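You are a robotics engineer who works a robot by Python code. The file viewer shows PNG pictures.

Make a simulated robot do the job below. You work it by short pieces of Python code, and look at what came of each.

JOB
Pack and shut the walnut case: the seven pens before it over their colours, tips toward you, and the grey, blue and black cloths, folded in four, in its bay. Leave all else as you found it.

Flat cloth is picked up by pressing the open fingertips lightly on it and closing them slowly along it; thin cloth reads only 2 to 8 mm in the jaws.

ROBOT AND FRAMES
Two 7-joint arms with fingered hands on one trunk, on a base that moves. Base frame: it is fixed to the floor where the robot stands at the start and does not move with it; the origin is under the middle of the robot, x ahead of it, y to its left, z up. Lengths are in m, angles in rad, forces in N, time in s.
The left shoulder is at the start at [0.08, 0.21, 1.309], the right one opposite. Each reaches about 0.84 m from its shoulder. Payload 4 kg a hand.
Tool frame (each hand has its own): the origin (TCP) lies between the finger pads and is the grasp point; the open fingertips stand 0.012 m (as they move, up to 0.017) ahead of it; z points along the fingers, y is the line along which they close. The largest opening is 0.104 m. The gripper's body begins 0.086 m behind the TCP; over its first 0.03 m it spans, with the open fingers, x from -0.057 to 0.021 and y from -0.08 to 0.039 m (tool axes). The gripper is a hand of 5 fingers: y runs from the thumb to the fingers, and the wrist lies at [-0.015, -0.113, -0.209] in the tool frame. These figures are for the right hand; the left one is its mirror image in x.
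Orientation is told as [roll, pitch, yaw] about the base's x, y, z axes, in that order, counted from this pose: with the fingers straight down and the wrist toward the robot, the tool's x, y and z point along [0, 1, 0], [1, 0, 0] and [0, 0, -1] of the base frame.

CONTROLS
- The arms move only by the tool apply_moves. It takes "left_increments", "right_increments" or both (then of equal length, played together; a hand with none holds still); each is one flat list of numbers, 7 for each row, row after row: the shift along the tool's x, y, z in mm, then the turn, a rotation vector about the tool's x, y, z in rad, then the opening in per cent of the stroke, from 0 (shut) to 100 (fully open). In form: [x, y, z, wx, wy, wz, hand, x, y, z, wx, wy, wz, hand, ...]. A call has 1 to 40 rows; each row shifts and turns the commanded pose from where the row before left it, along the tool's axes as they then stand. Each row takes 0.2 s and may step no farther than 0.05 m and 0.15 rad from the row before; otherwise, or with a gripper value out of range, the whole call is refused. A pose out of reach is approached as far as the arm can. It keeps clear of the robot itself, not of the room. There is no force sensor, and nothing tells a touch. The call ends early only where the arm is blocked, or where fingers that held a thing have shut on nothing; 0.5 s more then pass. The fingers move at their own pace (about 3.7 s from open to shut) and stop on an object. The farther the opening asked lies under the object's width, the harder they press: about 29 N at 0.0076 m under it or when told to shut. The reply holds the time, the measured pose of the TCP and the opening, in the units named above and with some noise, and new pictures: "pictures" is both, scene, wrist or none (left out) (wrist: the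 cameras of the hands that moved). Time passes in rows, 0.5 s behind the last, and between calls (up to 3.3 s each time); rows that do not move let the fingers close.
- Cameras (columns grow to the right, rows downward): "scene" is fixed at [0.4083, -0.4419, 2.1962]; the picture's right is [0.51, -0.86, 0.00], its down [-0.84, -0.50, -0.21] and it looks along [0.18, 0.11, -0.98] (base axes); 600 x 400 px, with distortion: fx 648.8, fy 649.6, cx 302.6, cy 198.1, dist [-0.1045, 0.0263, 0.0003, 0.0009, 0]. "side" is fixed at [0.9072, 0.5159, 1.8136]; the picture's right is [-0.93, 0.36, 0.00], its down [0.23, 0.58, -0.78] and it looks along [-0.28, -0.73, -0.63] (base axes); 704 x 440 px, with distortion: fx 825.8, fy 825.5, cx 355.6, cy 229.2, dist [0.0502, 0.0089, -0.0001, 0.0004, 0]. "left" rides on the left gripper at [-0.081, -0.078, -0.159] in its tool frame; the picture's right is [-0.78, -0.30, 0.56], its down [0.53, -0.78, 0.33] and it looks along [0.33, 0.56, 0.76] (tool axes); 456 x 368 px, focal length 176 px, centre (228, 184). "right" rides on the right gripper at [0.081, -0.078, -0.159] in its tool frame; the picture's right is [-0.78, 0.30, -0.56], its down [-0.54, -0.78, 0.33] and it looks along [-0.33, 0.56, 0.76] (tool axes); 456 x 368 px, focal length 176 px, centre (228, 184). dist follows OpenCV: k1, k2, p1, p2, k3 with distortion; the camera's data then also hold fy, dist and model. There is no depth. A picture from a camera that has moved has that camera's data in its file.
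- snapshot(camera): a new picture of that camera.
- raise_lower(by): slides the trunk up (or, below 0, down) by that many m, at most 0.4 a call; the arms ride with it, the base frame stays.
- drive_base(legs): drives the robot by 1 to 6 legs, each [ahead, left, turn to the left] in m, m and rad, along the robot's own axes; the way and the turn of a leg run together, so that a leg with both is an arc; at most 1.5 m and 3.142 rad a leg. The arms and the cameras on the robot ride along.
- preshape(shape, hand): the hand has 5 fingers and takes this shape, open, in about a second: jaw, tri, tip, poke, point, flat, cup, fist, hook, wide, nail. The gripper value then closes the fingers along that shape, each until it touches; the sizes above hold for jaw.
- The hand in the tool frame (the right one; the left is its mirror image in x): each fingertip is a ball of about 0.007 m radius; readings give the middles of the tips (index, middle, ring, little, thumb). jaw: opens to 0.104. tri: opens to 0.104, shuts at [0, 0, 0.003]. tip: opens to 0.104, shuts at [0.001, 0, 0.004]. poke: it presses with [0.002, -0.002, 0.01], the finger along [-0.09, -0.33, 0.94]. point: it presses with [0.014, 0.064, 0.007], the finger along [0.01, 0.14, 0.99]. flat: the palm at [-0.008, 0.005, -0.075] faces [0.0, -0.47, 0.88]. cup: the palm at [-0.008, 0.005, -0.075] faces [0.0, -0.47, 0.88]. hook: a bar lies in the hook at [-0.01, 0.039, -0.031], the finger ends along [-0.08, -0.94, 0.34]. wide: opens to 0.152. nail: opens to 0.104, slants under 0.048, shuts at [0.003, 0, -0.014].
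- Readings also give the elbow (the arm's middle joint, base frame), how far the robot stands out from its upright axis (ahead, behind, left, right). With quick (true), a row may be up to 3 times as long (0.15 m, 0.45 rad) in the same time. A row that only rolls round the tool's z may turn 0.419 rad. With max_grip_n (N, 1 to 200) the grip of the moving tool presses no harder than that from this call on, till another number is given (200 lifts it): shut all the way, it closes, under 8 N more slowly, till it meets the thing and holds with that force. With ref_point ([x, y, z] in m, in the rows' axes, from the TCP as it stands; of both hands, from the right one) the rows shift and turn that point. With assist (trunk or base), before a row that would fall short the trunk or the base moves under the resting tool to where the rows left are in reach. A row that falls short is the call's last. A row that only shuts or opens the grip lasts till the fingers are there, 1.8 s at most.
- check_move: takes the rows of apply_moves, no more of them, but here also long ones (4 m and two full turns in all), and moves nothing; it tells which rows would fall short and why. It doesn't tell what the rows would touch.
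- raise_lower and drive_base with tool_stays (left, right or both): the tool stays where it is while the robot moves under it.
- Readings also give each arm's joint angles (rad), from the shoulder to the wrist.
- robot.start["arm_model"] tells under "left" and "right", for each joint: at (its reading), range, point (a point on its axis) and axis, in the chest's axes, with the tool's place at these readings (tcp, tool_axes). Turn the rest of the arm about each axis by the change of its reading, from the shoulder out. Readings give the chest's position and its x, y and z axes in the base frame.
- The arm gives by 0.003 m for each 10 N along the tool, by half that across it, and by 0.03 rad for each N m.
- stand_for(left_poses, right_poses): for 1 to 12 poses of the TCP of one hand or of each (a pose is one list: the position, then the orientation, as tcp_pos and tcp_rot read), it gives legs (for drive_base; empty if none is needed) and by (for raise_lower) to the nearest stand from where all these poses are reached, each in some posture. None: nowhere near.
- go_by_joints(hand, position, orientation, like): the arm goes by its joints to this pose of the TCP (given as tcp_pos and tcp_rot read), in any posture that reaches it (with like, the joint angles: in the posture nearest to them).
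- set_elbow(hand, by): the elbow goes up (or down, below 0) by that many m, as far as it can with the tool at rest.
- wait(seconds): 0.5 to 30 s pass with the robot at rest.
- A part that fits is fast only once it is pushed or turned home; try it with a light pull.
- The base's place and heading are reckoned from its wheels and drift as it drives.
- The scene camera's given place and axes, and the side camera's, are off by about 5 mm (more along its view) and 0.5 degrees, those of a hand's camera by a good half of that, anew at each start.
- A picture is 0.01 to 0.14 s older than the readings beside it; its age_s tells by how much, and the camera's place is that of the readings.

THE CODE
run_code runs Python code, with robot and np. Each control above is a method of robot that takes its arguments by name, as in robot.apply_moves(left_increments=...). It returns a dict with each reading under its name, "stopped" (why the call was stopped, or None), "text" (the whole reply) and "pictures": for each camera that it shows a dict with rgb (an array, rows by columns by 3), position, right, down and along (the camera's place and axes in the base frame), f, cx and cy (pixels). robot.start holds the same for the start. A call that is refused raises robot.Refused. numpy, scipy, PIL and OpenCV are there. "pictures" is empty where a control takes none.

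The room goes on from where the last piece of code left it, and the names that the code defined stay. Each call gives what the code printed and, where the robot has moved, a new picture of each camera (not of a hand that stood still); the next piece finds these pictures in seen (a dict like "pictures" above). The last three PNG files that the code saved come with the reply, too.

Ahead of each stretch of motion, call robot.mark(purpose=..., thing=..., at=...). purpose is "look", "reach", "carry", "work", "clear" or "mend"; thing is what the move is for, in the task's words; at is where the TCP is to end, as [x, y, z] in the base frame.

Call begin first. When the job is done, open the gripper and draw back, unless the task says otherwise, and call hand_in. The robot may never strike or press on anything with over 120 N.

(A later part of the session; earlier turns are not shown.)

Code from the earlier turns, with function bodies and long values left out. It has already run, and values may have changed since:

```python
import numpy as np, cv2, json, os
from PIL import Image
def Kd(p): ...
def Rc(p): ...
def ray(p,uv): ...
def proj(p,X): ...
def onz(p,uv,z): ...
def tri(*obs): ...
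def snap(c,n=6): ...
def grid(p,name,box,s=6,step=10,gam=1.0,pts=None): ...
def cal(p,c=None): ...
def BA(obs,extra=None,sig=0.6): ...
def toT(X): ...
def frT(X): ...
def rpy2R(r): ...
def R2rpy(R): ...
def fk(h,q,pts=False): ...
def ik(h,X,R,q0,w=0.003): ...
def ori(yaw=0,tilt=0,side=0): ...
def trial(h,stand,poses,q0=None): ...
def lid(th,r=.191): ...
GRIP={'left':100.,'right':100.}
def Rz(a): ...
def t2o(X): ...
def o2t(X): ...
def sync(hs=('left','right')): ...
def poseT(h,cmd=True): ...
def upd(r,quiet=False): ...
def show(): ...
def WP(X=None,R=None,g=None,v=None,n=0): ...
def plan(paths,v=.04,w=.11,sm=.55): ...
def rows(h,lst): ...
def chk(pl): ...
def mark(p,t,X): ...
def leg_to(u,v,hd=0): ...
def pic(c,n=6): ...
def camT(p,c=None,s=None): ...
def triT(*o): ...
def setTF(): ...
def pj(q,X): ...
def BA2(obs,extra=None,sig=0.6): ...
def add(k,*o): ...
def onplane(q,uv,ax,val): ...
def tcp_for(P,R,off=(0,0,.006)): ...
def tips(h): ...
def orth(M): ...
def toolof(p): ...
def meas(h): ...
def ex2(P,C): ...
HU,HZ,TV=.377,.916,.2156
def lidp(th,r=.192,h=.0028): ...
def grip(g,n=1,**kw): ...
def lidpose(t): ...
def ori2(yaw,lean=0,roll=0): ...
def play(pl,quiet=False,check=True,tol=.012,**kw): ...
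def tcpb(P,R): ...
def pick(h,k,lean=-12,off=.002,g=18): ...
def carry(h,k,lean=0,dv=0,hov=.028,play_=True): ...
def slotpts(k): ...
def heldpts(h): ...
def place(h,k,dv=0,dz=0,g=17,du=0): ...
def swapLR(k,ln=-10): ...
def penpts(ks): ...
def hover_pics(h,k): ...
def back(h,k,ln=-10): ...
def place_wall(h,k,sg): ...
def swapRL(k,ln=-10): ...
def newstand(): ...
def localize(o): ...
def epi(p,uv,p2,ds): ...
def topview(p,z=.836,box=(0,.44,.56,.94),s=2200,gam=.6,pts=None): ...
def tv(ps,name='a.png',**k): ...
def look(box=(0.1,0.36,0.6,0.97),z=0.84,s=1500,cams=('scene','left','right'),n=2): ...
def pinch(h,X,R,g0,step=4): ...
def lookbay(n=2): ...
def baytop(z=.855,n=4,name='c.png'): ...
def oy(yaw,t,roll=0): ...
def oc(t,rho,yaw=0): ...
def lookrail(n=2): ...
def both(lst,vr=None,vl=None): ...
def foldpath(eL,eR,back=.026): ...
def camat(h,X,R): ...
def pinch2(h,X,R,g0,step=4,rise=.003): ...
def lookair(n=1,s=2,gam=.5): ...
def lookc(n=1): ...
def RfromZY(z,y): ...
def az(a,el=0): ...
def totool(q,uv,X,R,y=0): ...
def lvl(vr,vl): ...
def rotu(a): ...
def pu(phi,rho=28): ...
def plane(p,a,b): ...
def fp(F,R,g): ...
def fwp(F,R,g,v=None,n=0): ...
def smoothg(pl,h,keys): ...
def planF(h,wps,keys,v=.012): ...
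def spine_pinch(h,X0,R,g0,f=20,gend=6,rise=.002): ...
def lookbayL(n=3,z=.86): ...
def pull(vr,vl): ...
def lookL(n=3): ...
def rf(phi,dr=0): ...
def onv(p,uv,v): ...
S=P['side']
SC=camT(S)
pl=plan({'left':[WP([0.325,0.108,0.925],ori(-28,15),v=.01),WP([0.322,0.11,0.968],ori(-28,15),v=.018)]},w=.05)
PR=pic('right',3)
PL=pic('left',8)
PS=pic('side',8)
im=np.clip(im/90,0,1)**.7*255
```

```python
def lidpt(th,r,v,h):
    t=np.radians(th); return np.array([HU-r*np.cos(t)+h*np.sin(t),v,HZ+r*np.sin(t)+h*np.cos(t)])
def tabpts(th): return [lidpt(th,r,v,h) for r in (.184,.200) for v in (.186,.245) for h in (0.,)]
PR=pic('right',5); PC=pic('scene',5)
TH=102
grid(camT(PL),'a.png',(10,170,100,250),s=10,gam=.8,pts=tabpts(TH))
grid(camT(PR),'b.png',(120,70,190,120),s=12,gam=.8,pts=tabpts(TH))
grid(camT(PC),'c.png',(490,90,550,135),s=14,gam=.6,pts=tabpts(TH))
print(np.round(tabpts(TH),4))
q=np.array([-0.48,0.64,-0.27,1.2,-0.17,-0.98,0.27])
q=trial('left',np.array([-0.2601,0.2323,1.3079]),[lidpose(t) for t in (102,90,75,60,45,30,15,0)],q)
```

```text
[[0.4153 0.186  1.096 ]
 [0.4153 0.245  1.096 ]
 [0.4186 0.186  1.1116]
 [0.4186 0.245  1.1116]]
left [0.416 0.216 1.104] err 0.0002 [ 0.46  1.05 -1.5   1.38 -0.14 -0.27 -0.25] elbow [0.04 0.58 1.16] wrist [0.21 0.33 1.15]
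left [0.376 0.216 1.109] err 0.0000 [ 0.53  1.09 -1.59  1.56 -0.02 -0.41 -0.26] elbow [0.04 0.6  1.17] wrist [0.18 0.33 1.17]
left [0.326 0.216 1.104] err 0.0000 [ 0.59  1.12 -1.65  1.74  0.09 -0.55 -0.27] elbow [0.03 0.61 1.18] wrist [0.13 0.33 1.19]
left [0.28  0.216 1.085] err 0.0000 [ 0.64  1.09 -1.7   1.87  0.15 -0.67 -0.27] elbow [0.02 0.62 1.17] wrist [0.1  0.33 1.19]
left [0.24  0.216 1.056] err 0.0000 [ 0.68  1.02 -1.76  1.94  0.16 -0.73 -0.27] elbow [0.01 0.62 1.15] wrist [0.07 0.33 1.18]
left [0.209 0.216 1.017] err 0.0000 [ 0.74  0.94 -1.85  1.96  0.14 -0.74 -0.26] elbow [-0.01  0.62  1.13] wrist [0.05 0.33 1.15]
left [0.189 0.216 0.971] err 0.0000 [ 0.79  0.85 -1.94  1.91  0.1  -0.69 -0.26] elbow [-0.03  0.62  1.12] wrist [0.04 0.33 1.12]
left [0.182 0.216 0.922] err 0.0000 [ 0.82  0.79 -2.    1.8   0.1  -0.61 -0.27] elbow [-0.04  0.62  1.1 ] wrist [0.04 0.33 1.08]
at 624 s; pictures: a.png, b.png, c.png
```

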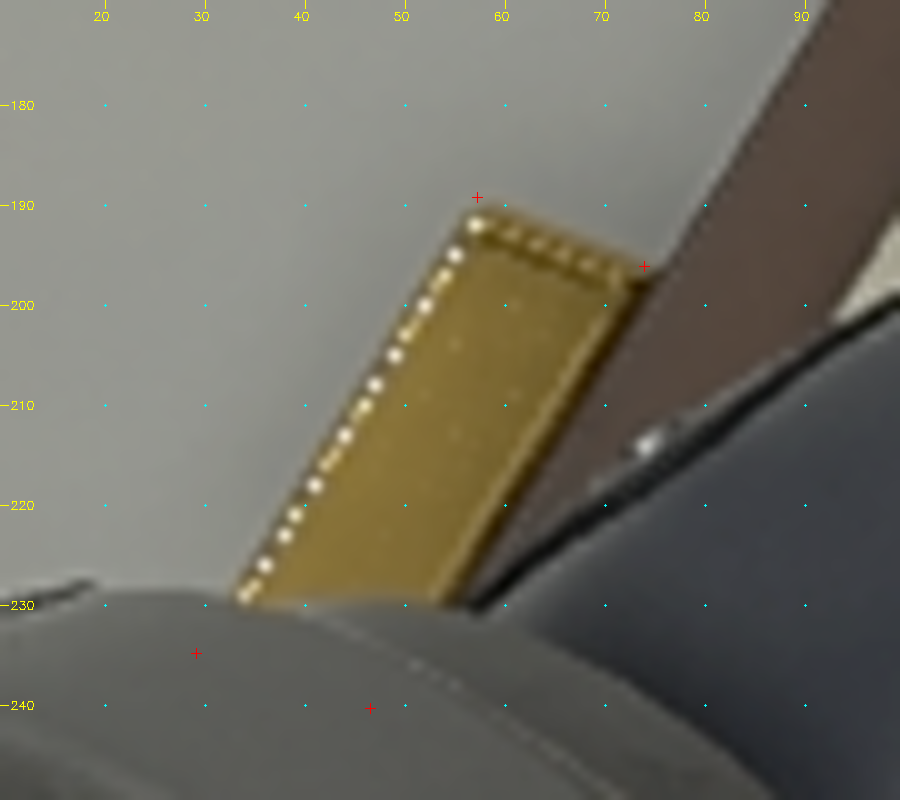

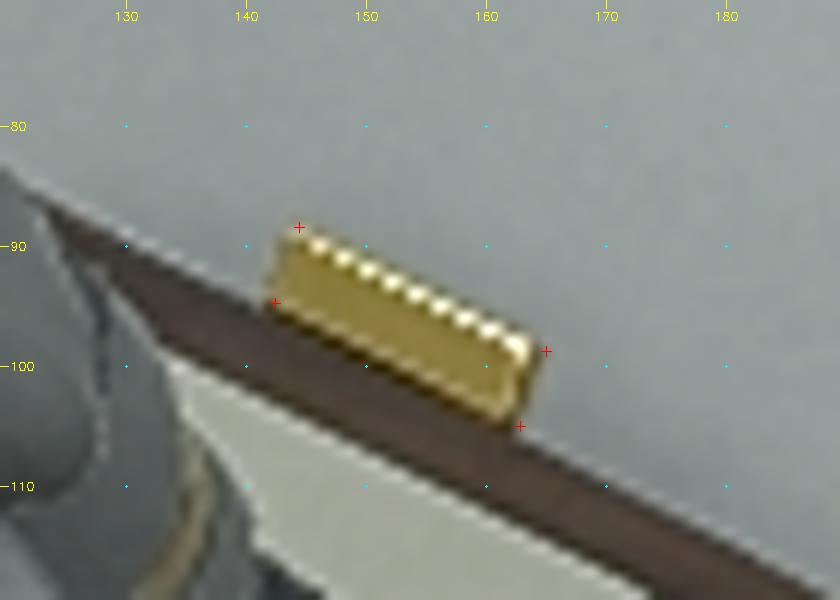

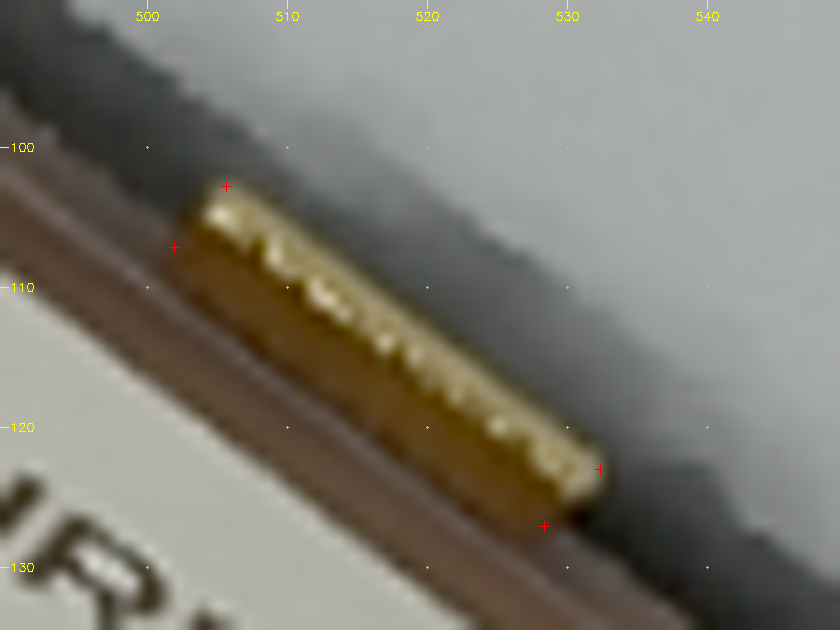

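```python
a=triT((PL,(57,191.5)),(PR,(163.3,98)),(PC,(531,123.5))); b=triT((PL,(74,197.5)),(PR,(162,105))); c=triT((PR,(143.7,88.5)),(PC,(505,104.5)))
print(a,b,c,sep='\n'); print(lidp(101),lidp(100))
X,R=lidpose(101); mark('reach','lid of the walnut case',X)
pre=X-R[:,2]*.045
pl=plan({'left':[WP([0.305,0.135,1.015],ori(-45,32),v=.03),WP([0.325,0.195,1.09],ori(-79,68),v=.03),WP(pre,R,v=.025)]},w=.12)
r=play(pl,True)
r=robot.preshape(shape='tip',hand='left'); upd(r); GRIP['left']=100; show(); print(tips('left'))
PL=pic('left',3); PR=pic('right',3); PC=pic('scene',3)
grid(camT(PL),'a.png',(150,120,330,290),s=5,gam=.7,pts=tabpts(101.5))
```

```text
(array([0.416 , 0.188 , 1.1114]), [array([-1.3,  0.2]), array([0.5, 0.5]), array([-0.4, -0.1])])
(array([0.4138, 0.1871, 1.0954]), [array([-0.3,  0.2]), array([0.1, 0.1])])
(array([0.4151, 0.2443, 1.1115]), [array([0.1, 0. ]), array([-0.1,  0. ])])
[0.4164 0.2156 1.1039] [0.4131 0.2156 1.1046]
left T [0.3678 0.2157 1.112 ] dcmd mm [-0.4  0.1 -0.5] rot err 0.007 gap 0.0918 q [ 0.25  0.49 -0.76  1.6   0.48 -0.52 -1.58] elb [-0.06  0.49  1.04]
right T [ 0.1385 -0.0697  1.0801] dcmd mm [ 0.1 -0.2 -0. ] rot err 0.000 gap 0.0421 q [ 0.51  0.08  0.47  2.09  1.14 -1.65 -0.67] elb [-0.17  0.03  1.01]
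t 628.4 chest [-0.2602  0.233   1.3079]
left T [0.3678 0.2157 1.112 ] dcmd mm [-0.4  0.1 -0.5] rot err 0.007 gap 0.0918 q [ 0.25  0.49 -0.76  1.6   0.48 -0.52 -1.58] elb [-0.06  0.49  1.04]
right T [ 0.1385 -0.0697  1.0801] dcmd mm [ 0.1 -0.2 -0. ] rot err 0.000 gap 0.0421 q [ 0.51  0.08  0.47  2.09  1.14 -1.65 -0.67] elb [-0.17  0.03  1.01]
t 628.4 chest [-0.2602  0.233   1.3079]
[[0.3698 0.1589 1.1113]
 [0.3281 0.2197 1.1279]
 [0.3226 0.2237 1.1453]
 [0.3184 0.2252 1.1581]
 [0.37   0.2743 1.1105]]
at 630 s; pictures: scene, left, side, a.png
```

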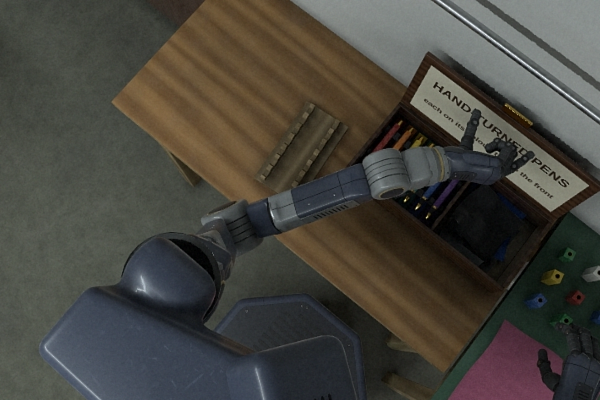

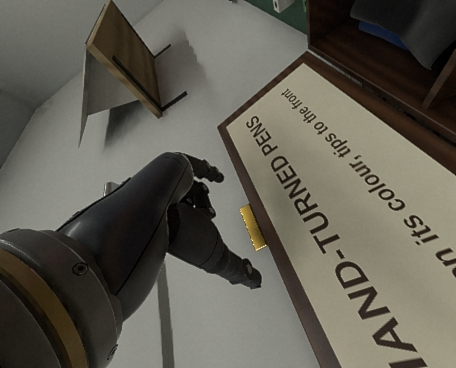

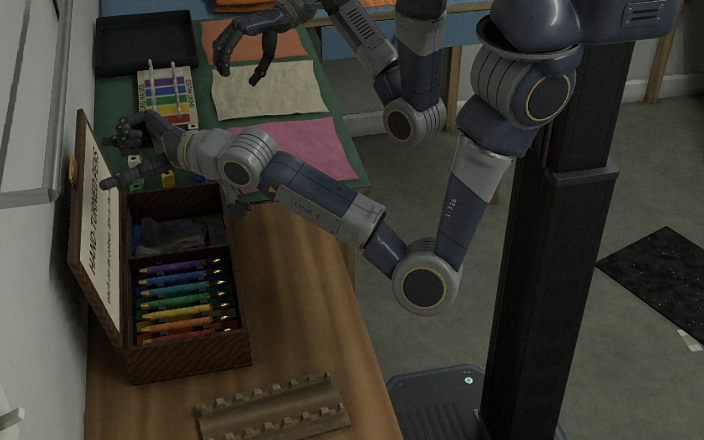

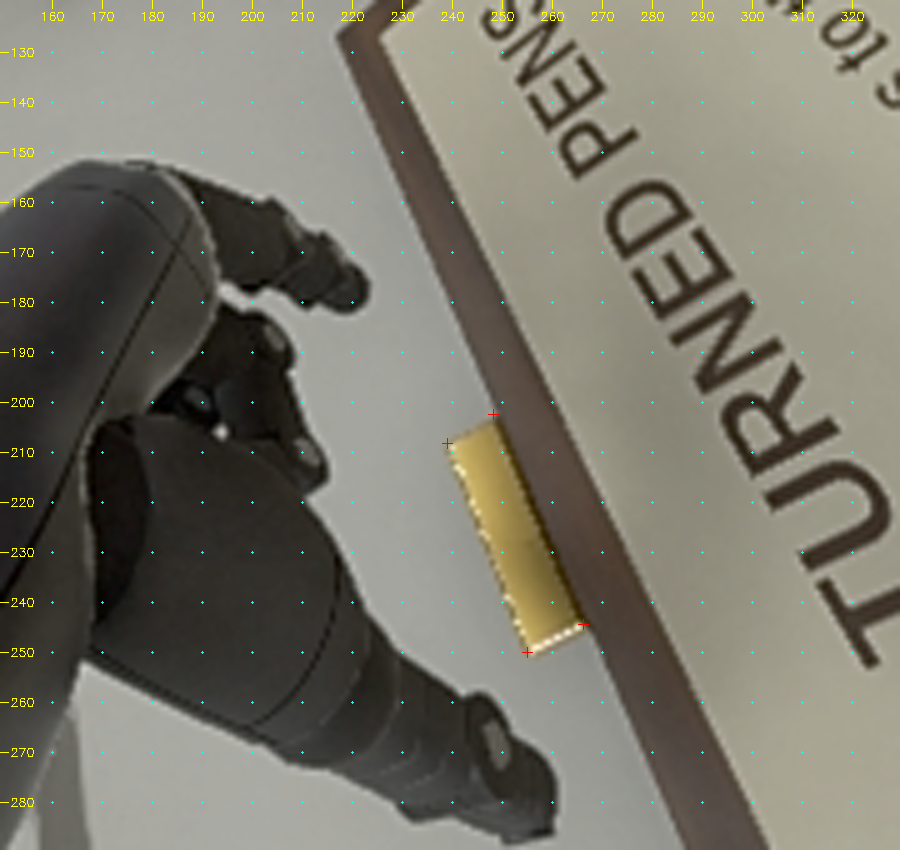

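```python
def lidpose2(t,r=.193):
    R=ori(-90,np.interp(t,[0,35,100],[45,54.45,80])); return tcp_for(lidp(t,r),R,(0,0,.004)),R
X,R=lidpose2(101.2)
pl=plan({'left':[WP(X-R[:,2]*.015+[0,0,.001],R,g=70,v=.014),WP(X,R,g=70,v=.008)]})
r=play(pl,True,max_grip_n=18)
r=grip({'left':45},3,max_grip_n=18); show(); print(tips('left'))
PL=pic('left',3); PR=pic('right',3); PC=pic('scene',3); PS=pic('side',3)
grid(camT(PL),'a.png',(170,140,300,270),s=7,gam=.6)
grid(camT(PS),'b.png',(50,120,130,200),s=10,gam=.6)
grid(camT(PC),'c.png',(470,80,560,160),s=10,gam=.6)
```

```text
left T [0.4135 0.2153 1.1051] dcmd mm [ 0.2 -0.3 -0.4] rot err 0.007 gap 0.0512 q [ 0.23  0.63 -0.79  1.4   0.61 -0.42 -1.62] elb [-0.02  0.49  1.06]
right T [ 0.1384 -0.0699  1.08  ] dcmd mm [ 0.  -0.4 -0.2] rot err 0.000 gap 0.0421 q [ 0.51  0.08  0.47  2.09  1.14 -1.65 -0.67] elb [-0.17  0.03  1.01]
t 635.4 chest [-0.26    0.2327  1.3079]
left T [0.4135 0.2153 1.1051] dcmd mm [ 0.2 -0.3 -0.4] rot err 0.007 gap 0.0512 q [ 0.23  0.63 -0.79  1.4   0.61 -0.42 -1.62] elb [-0.02  0.49  1.06]
right T [ 0.1384 -0.0699  1.08  ] dcmd mm [ 0.  -0.4 -0.2] rot err 0.000 gap 0.0421 q [ 0.51  0.08  0.47  2.09  1.14 -1.65 -0.67] elb [-0.17  0.03  1.01]
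t 635.4 chest [-0.26    0.2327  1.3079]
[[0.4176 0.1825 1.1043]
 [0.3614 0.2199 1.1231]
 [0.3551 0.2223 1.1404]
 [0.3527 0.2239 1.1523]
 [0.4172 0.2513 1.1046]]
at 635 s; pictures: scene, left, side, a.png, b.png, c.png
```

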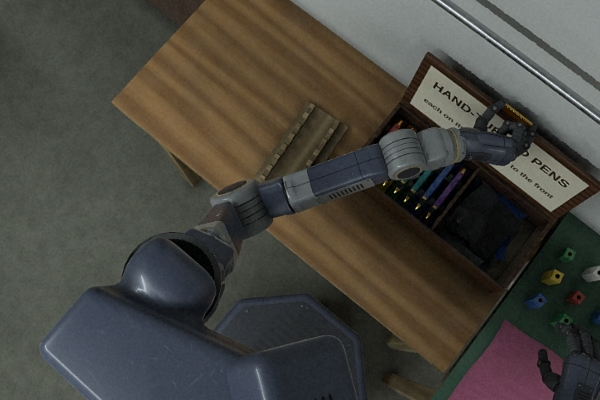

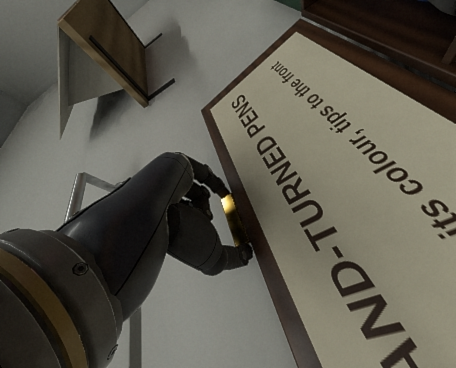

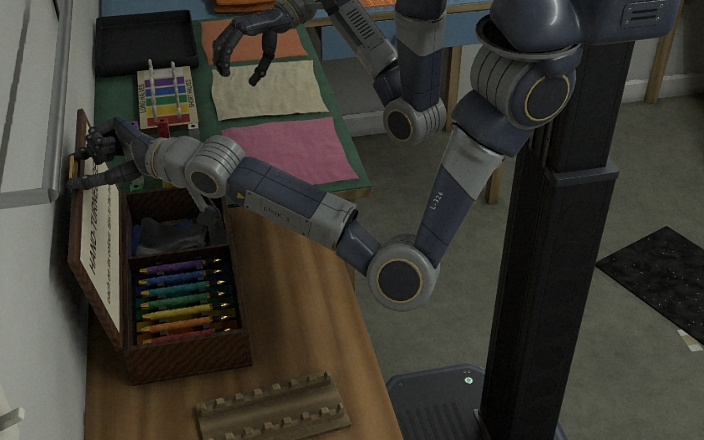

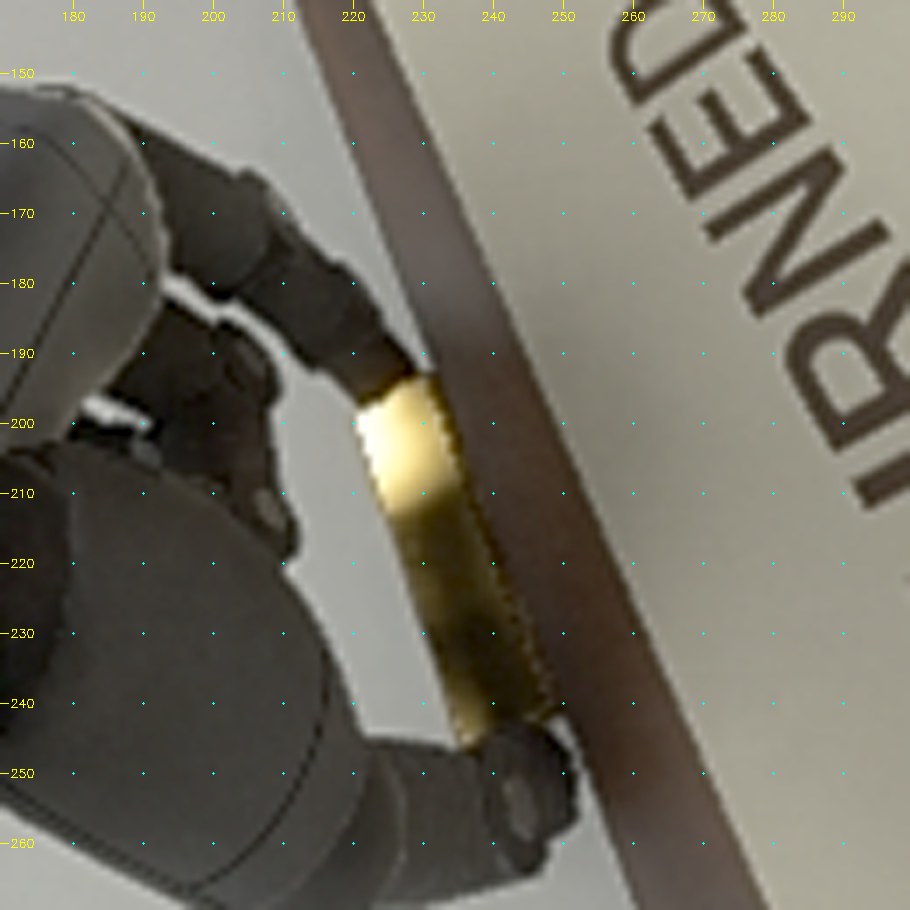

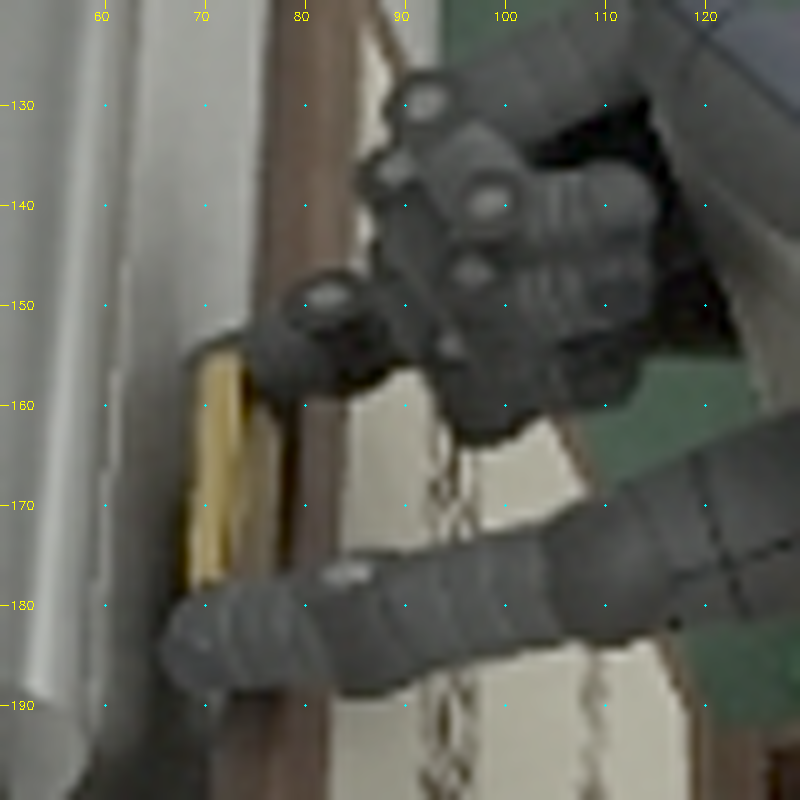

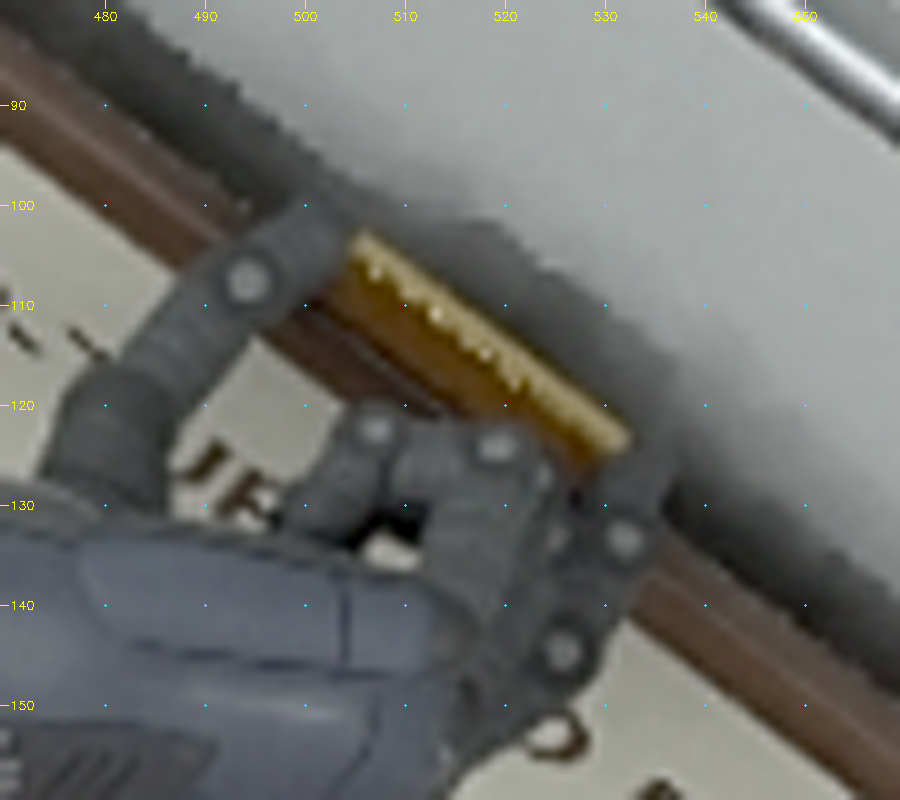

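```python
mark('work','lid of the walnut case',lidpose2(0)[0])
ts=[98,94,88,80,72,64,56,48,40,32,24,17,11,6]
vs=[.008,.014,.02,.024,.024,.024,.024,.024,.024,.024,.022,.02,.016,.012]
pl=plan({'left':[WP(*lidpose2(t,.1932),v=v) for t,v in zip(ts,vs)]},sm=.4)
r=play(pl,True,max_grip_n=18); show(); print(tips('left'))
PL=pic('left',3); PR=pic('right',3); PC=pic('scene',3); PS=pic('side',3)
grid(camT(PL),'a.png',(150,100,400,330),s=4,gam=.6)
grid(camT(PS),'b.png',(110,160,290,400),s=4,gam=.6)
grid(camT(PR),'c.png',(0,110,220,290),s=5,gam=.6)
```

```text
left T [0.1821 0.2152 0.9417] dcmd mm [-0.2 -0.4 -0. ] rot err 0.005 gap 0.0515 q [ 0.3  -0.09 -0.73  1.86  0.36 -0.89 -1.55] elb [-0.23  0.44  1.01]
right T [ 0.1383 -0.0701  1.08  ] dcmd mm [-0.  -0.6 -0.1] rot err 0.001 gap 0.0421 q [ 0.51  0.08  0.47  2.09  1.14 -1.64 -0.67] elb [-0.17  0.03  1.01]
t 639.3 chest [-0.261   0.2326  1.3079]
[[0.1849 0.1824 0.9387]
 [0.1453 0.2182 0.9892]
 [0.1514 0.2189 1.0057]
 [0.1582 0.22   1.0173]
 [0.185  0.2512 0.9393]]
at 639 s; pictures: scene, left, side, a.png, b.png, c.png
```

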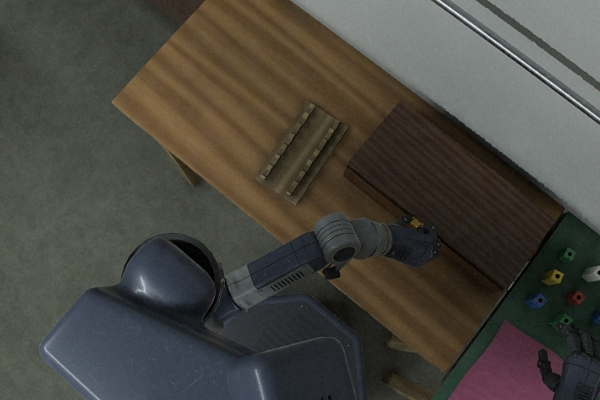

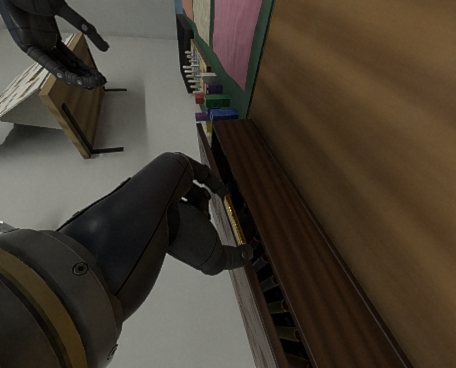

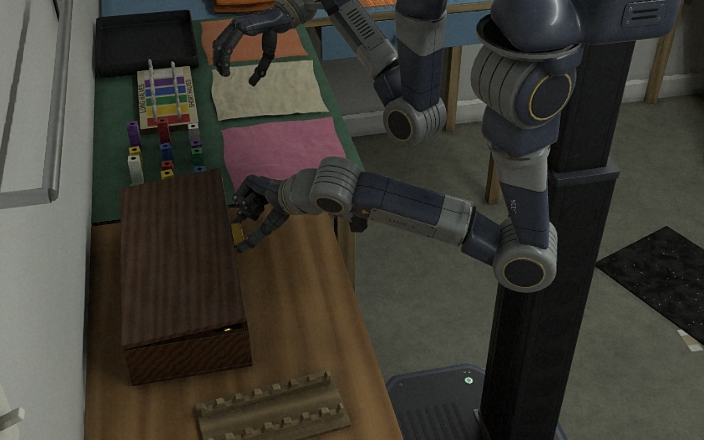

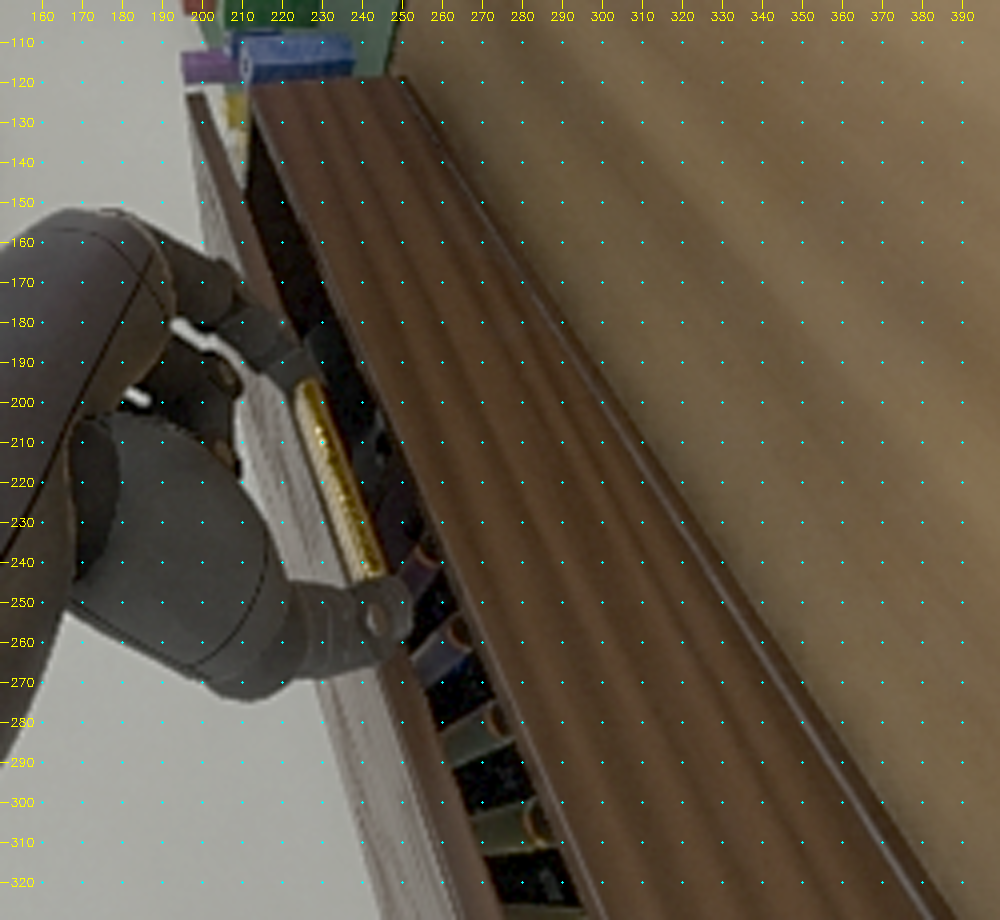

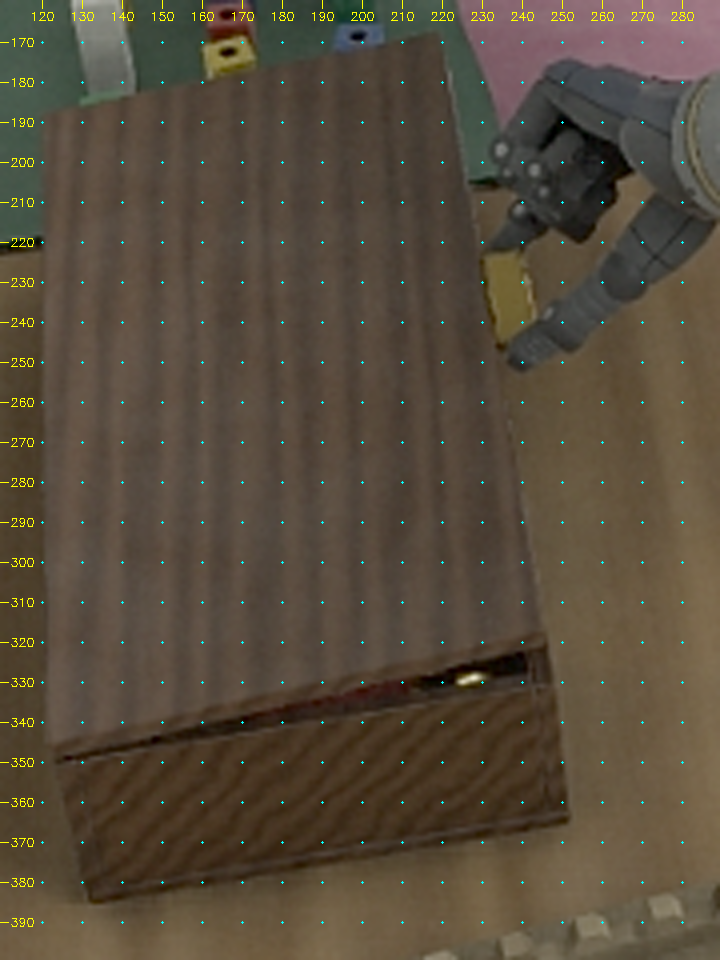

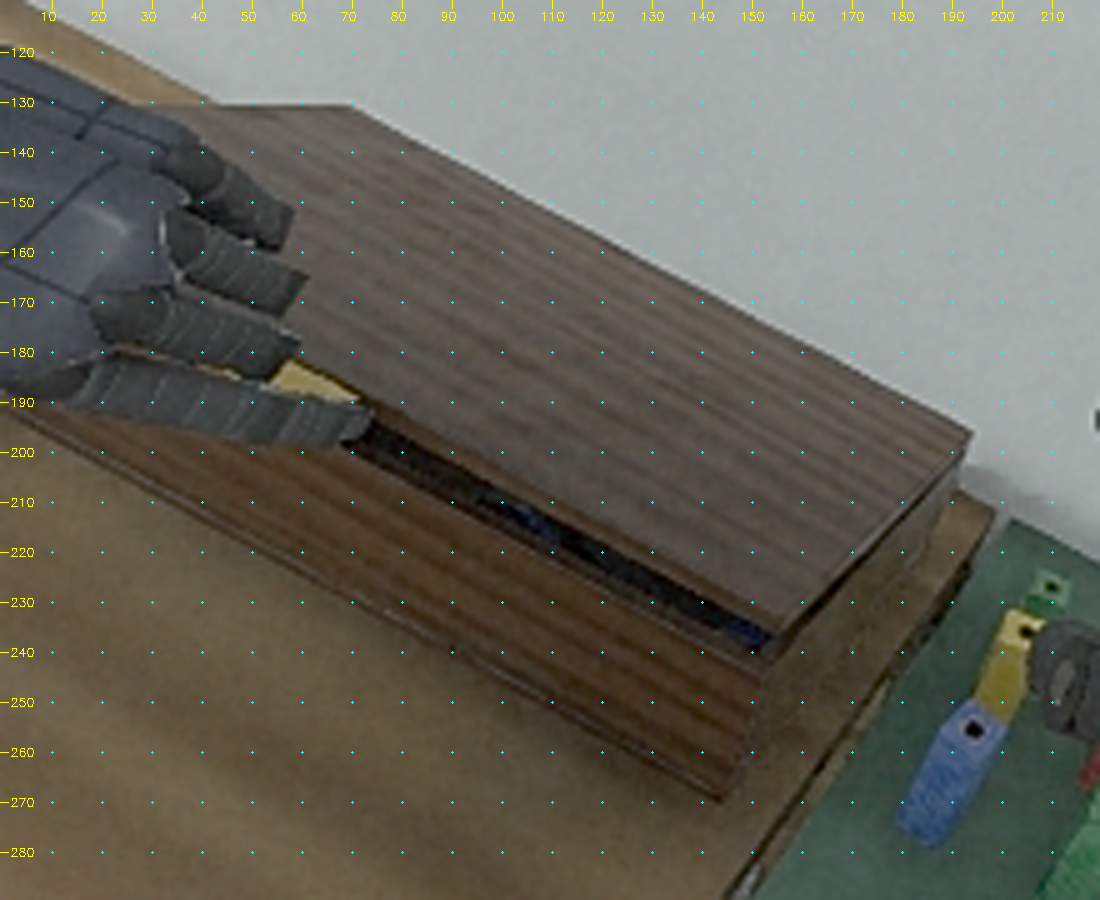

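```python
pl=plan({'left':[WP(*lidpose2(2,.1932),v=.008),WP(*lidpose2(-0.6,.1932),v=.004)]},sm=.4)
r=play(pl,True,max_grip_n=18); show()
PL0=pic('left',3)
X,R=poseT('left'); end=X-R[:,2]*.09+[0,0,.03]
mark('clear','lid of the walnut case',end)
r=grip({'left':70},1)
PL=pic('left',3); PS=pic('side',3)
grid(camT(PL0),'a.png',(150,100,400,330),s=4,gam=.6)
grid(camT(PL),'b.png',(150,100,400,330),s=4,gam=.6)
grid(camT(PS),'c.png',(110,160,290,400),s=4,gam=.6)
```

```text
left T [0.1807 0.2153 0.9218] dcmd mm [-0.3 -0.3  2.1] rot err 0.004 gap 0.0512 q [ 0.3  -0.1  -0.71  1.81  0.39 -0.86 -1.59] elb [-0.23  0.44  1.01]
right T [ 0.1381 -0.0702  1.08  ] dcmd mm [-0.3 -0.7 -0.1] rot err 0.001 gap 0.0421 q [ 0.51  0.08  0.47  2.09  1.14 -1.64 -0.67] elb [-0.17  0.03  1.01]
t 640.8 chest [-0.2614  0.2324  1.308 ]
left T [0.1807 0.2155 0.9198] dcmd mm [-0.3 -0.1  0.2] rot err 0.005 gap 0.0728 q [ 0.3  -0.1  -0.71  1.8   0.39 -0.86 -1.59] elb [-0.23  0.44  1.01]
right T [ 0.1384 -0.0698  1.0801] dcmd mm [ 0.  -0.3 -0.1] rot err 0.000 gap 0.0421 q [ 0.51  0.08  0.47  2.09  1.14 -1.64 -0.67] elb [-0.17  0.03  1.01]
t 642.3 chest [-0.261   0.2329  1.3079]
at 642 s; pictures: scene, left, side, a.png, b.png, c.png
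```

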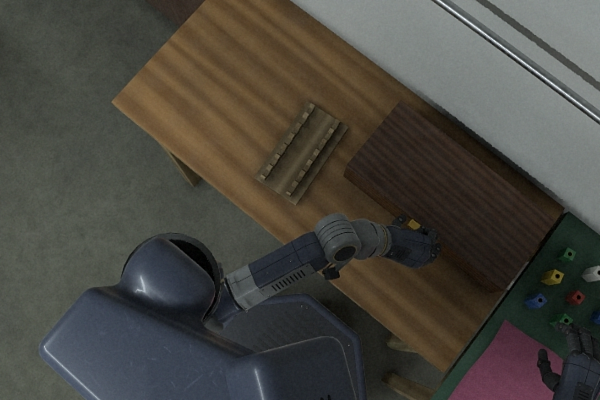

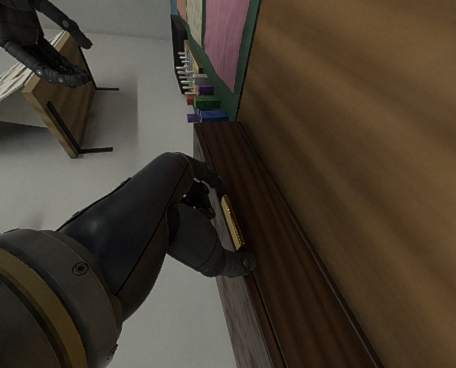

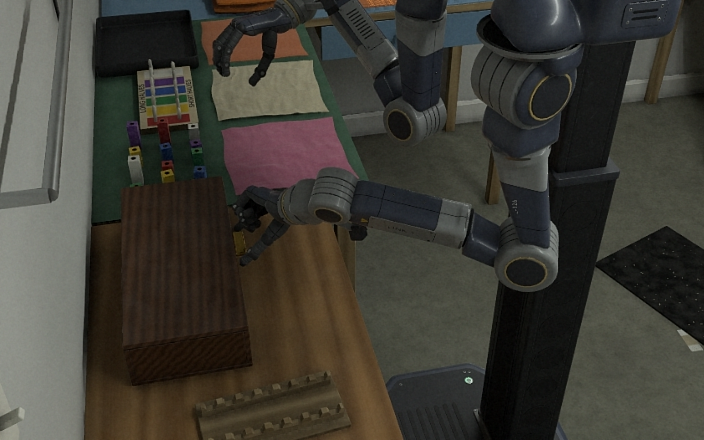

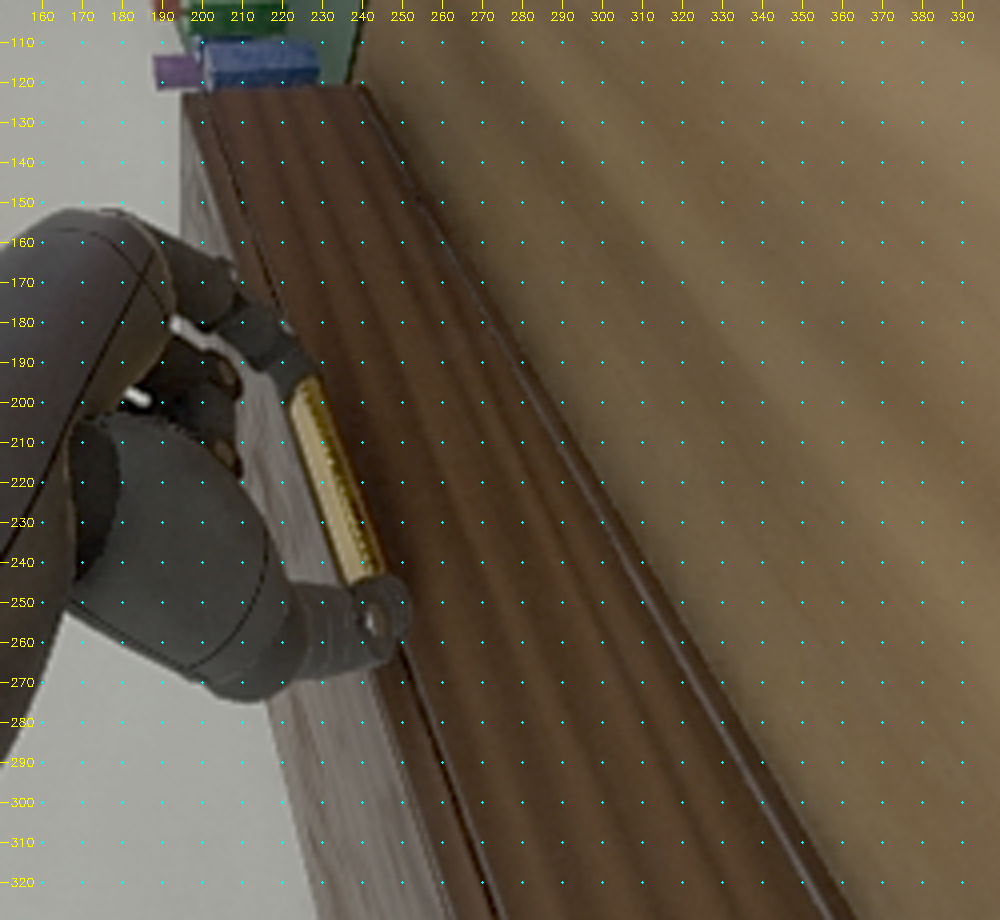

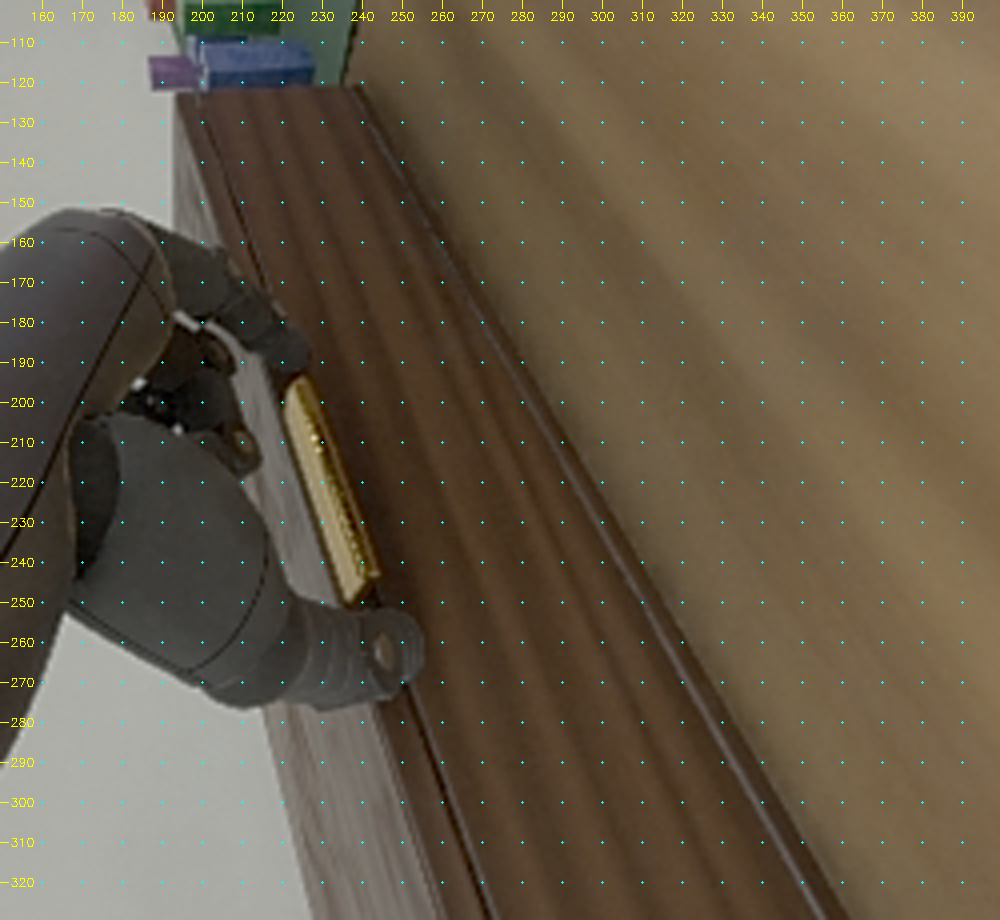

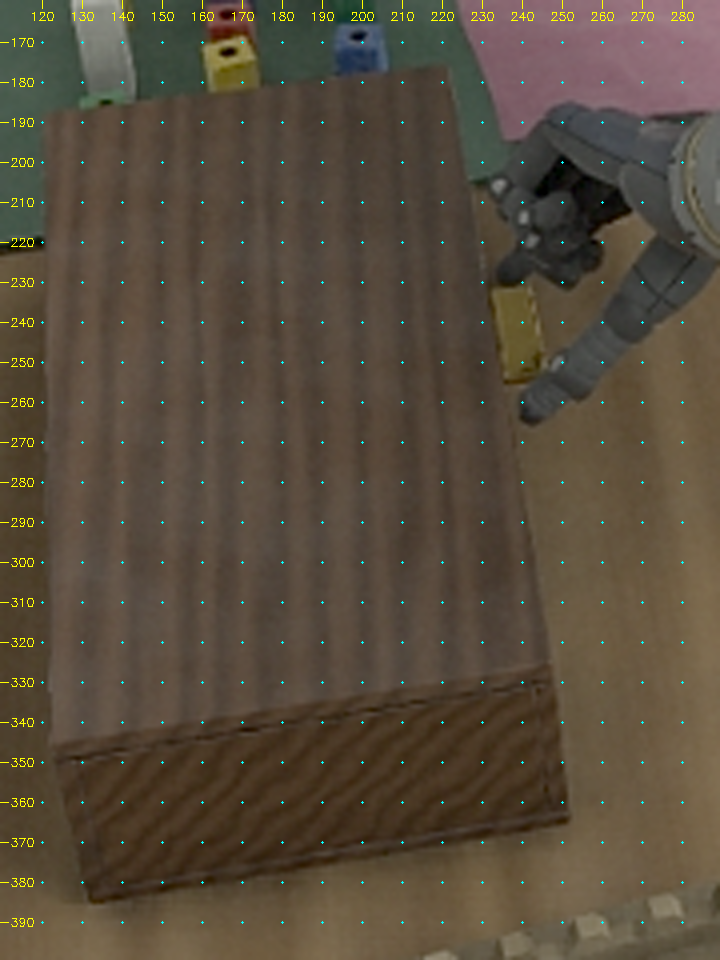

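```python
X,R=poseT('left'); end=np.array([0.11,0.27,1.06])
mark('clear','lid of the walnut case',end)
pl=plan({'left':[WP(X-R[:,2]*.04,R,g=100,v=.018),WP(end,ori(-70,42),g=100,v=.03)],'right':[WP(g=100),WP(g=100)]})
r=play(pl,True); show()
PC=pic('scene',4); PS=pic('side',4)
s0=robot.start['pictures']
g=lambda im,s:cv2.resize((255*(im/255.)**.7).astype(np.uint8),None,fx=s,fy=s,interpolation=cv2.INTER_CUBIC)
Image.fromarray(np.vstack([g(s0['scene']['rgb'],1.8),g(PC['rgb'],1.8)])).save('a.png')
Image.fromarray(np.vstack([g(s0['side']['rgb'],1.6),g(PS['rgb'],1.6)])).save('b.png')
Image.fromarray(np.hstack([g(s0['side']['rgb'][160:400,105:270],4),g(PS['rgb'][160:400,105:270],4)])).save('c.png')
```

```text
left T [0.11   0.2702 1.06  ] dcmd mm [-0.   0.2  0. ] rot err 0.003 gap 0.0991 q [ 0.37 -0.37 -0.67  2.4   0.28 -1.12 -1.31] elb [-0.3   0.41  1.03]
right T [ 0.1384 -0.0698  1.0801] dcmd mm [ 0.  -0.3 -0. ] rot err 0.000 gap 0.0993 q [ 0.51  0.08  0.47  2.09  1.14 -1.64 -0.67] elb [-0.17  0.03  1.01]
t 644.5 chest [-0.2614  0.2329  1.3077]
at 645 s; pictures: scene, right, left, side, a.png, b.png, c.png
```

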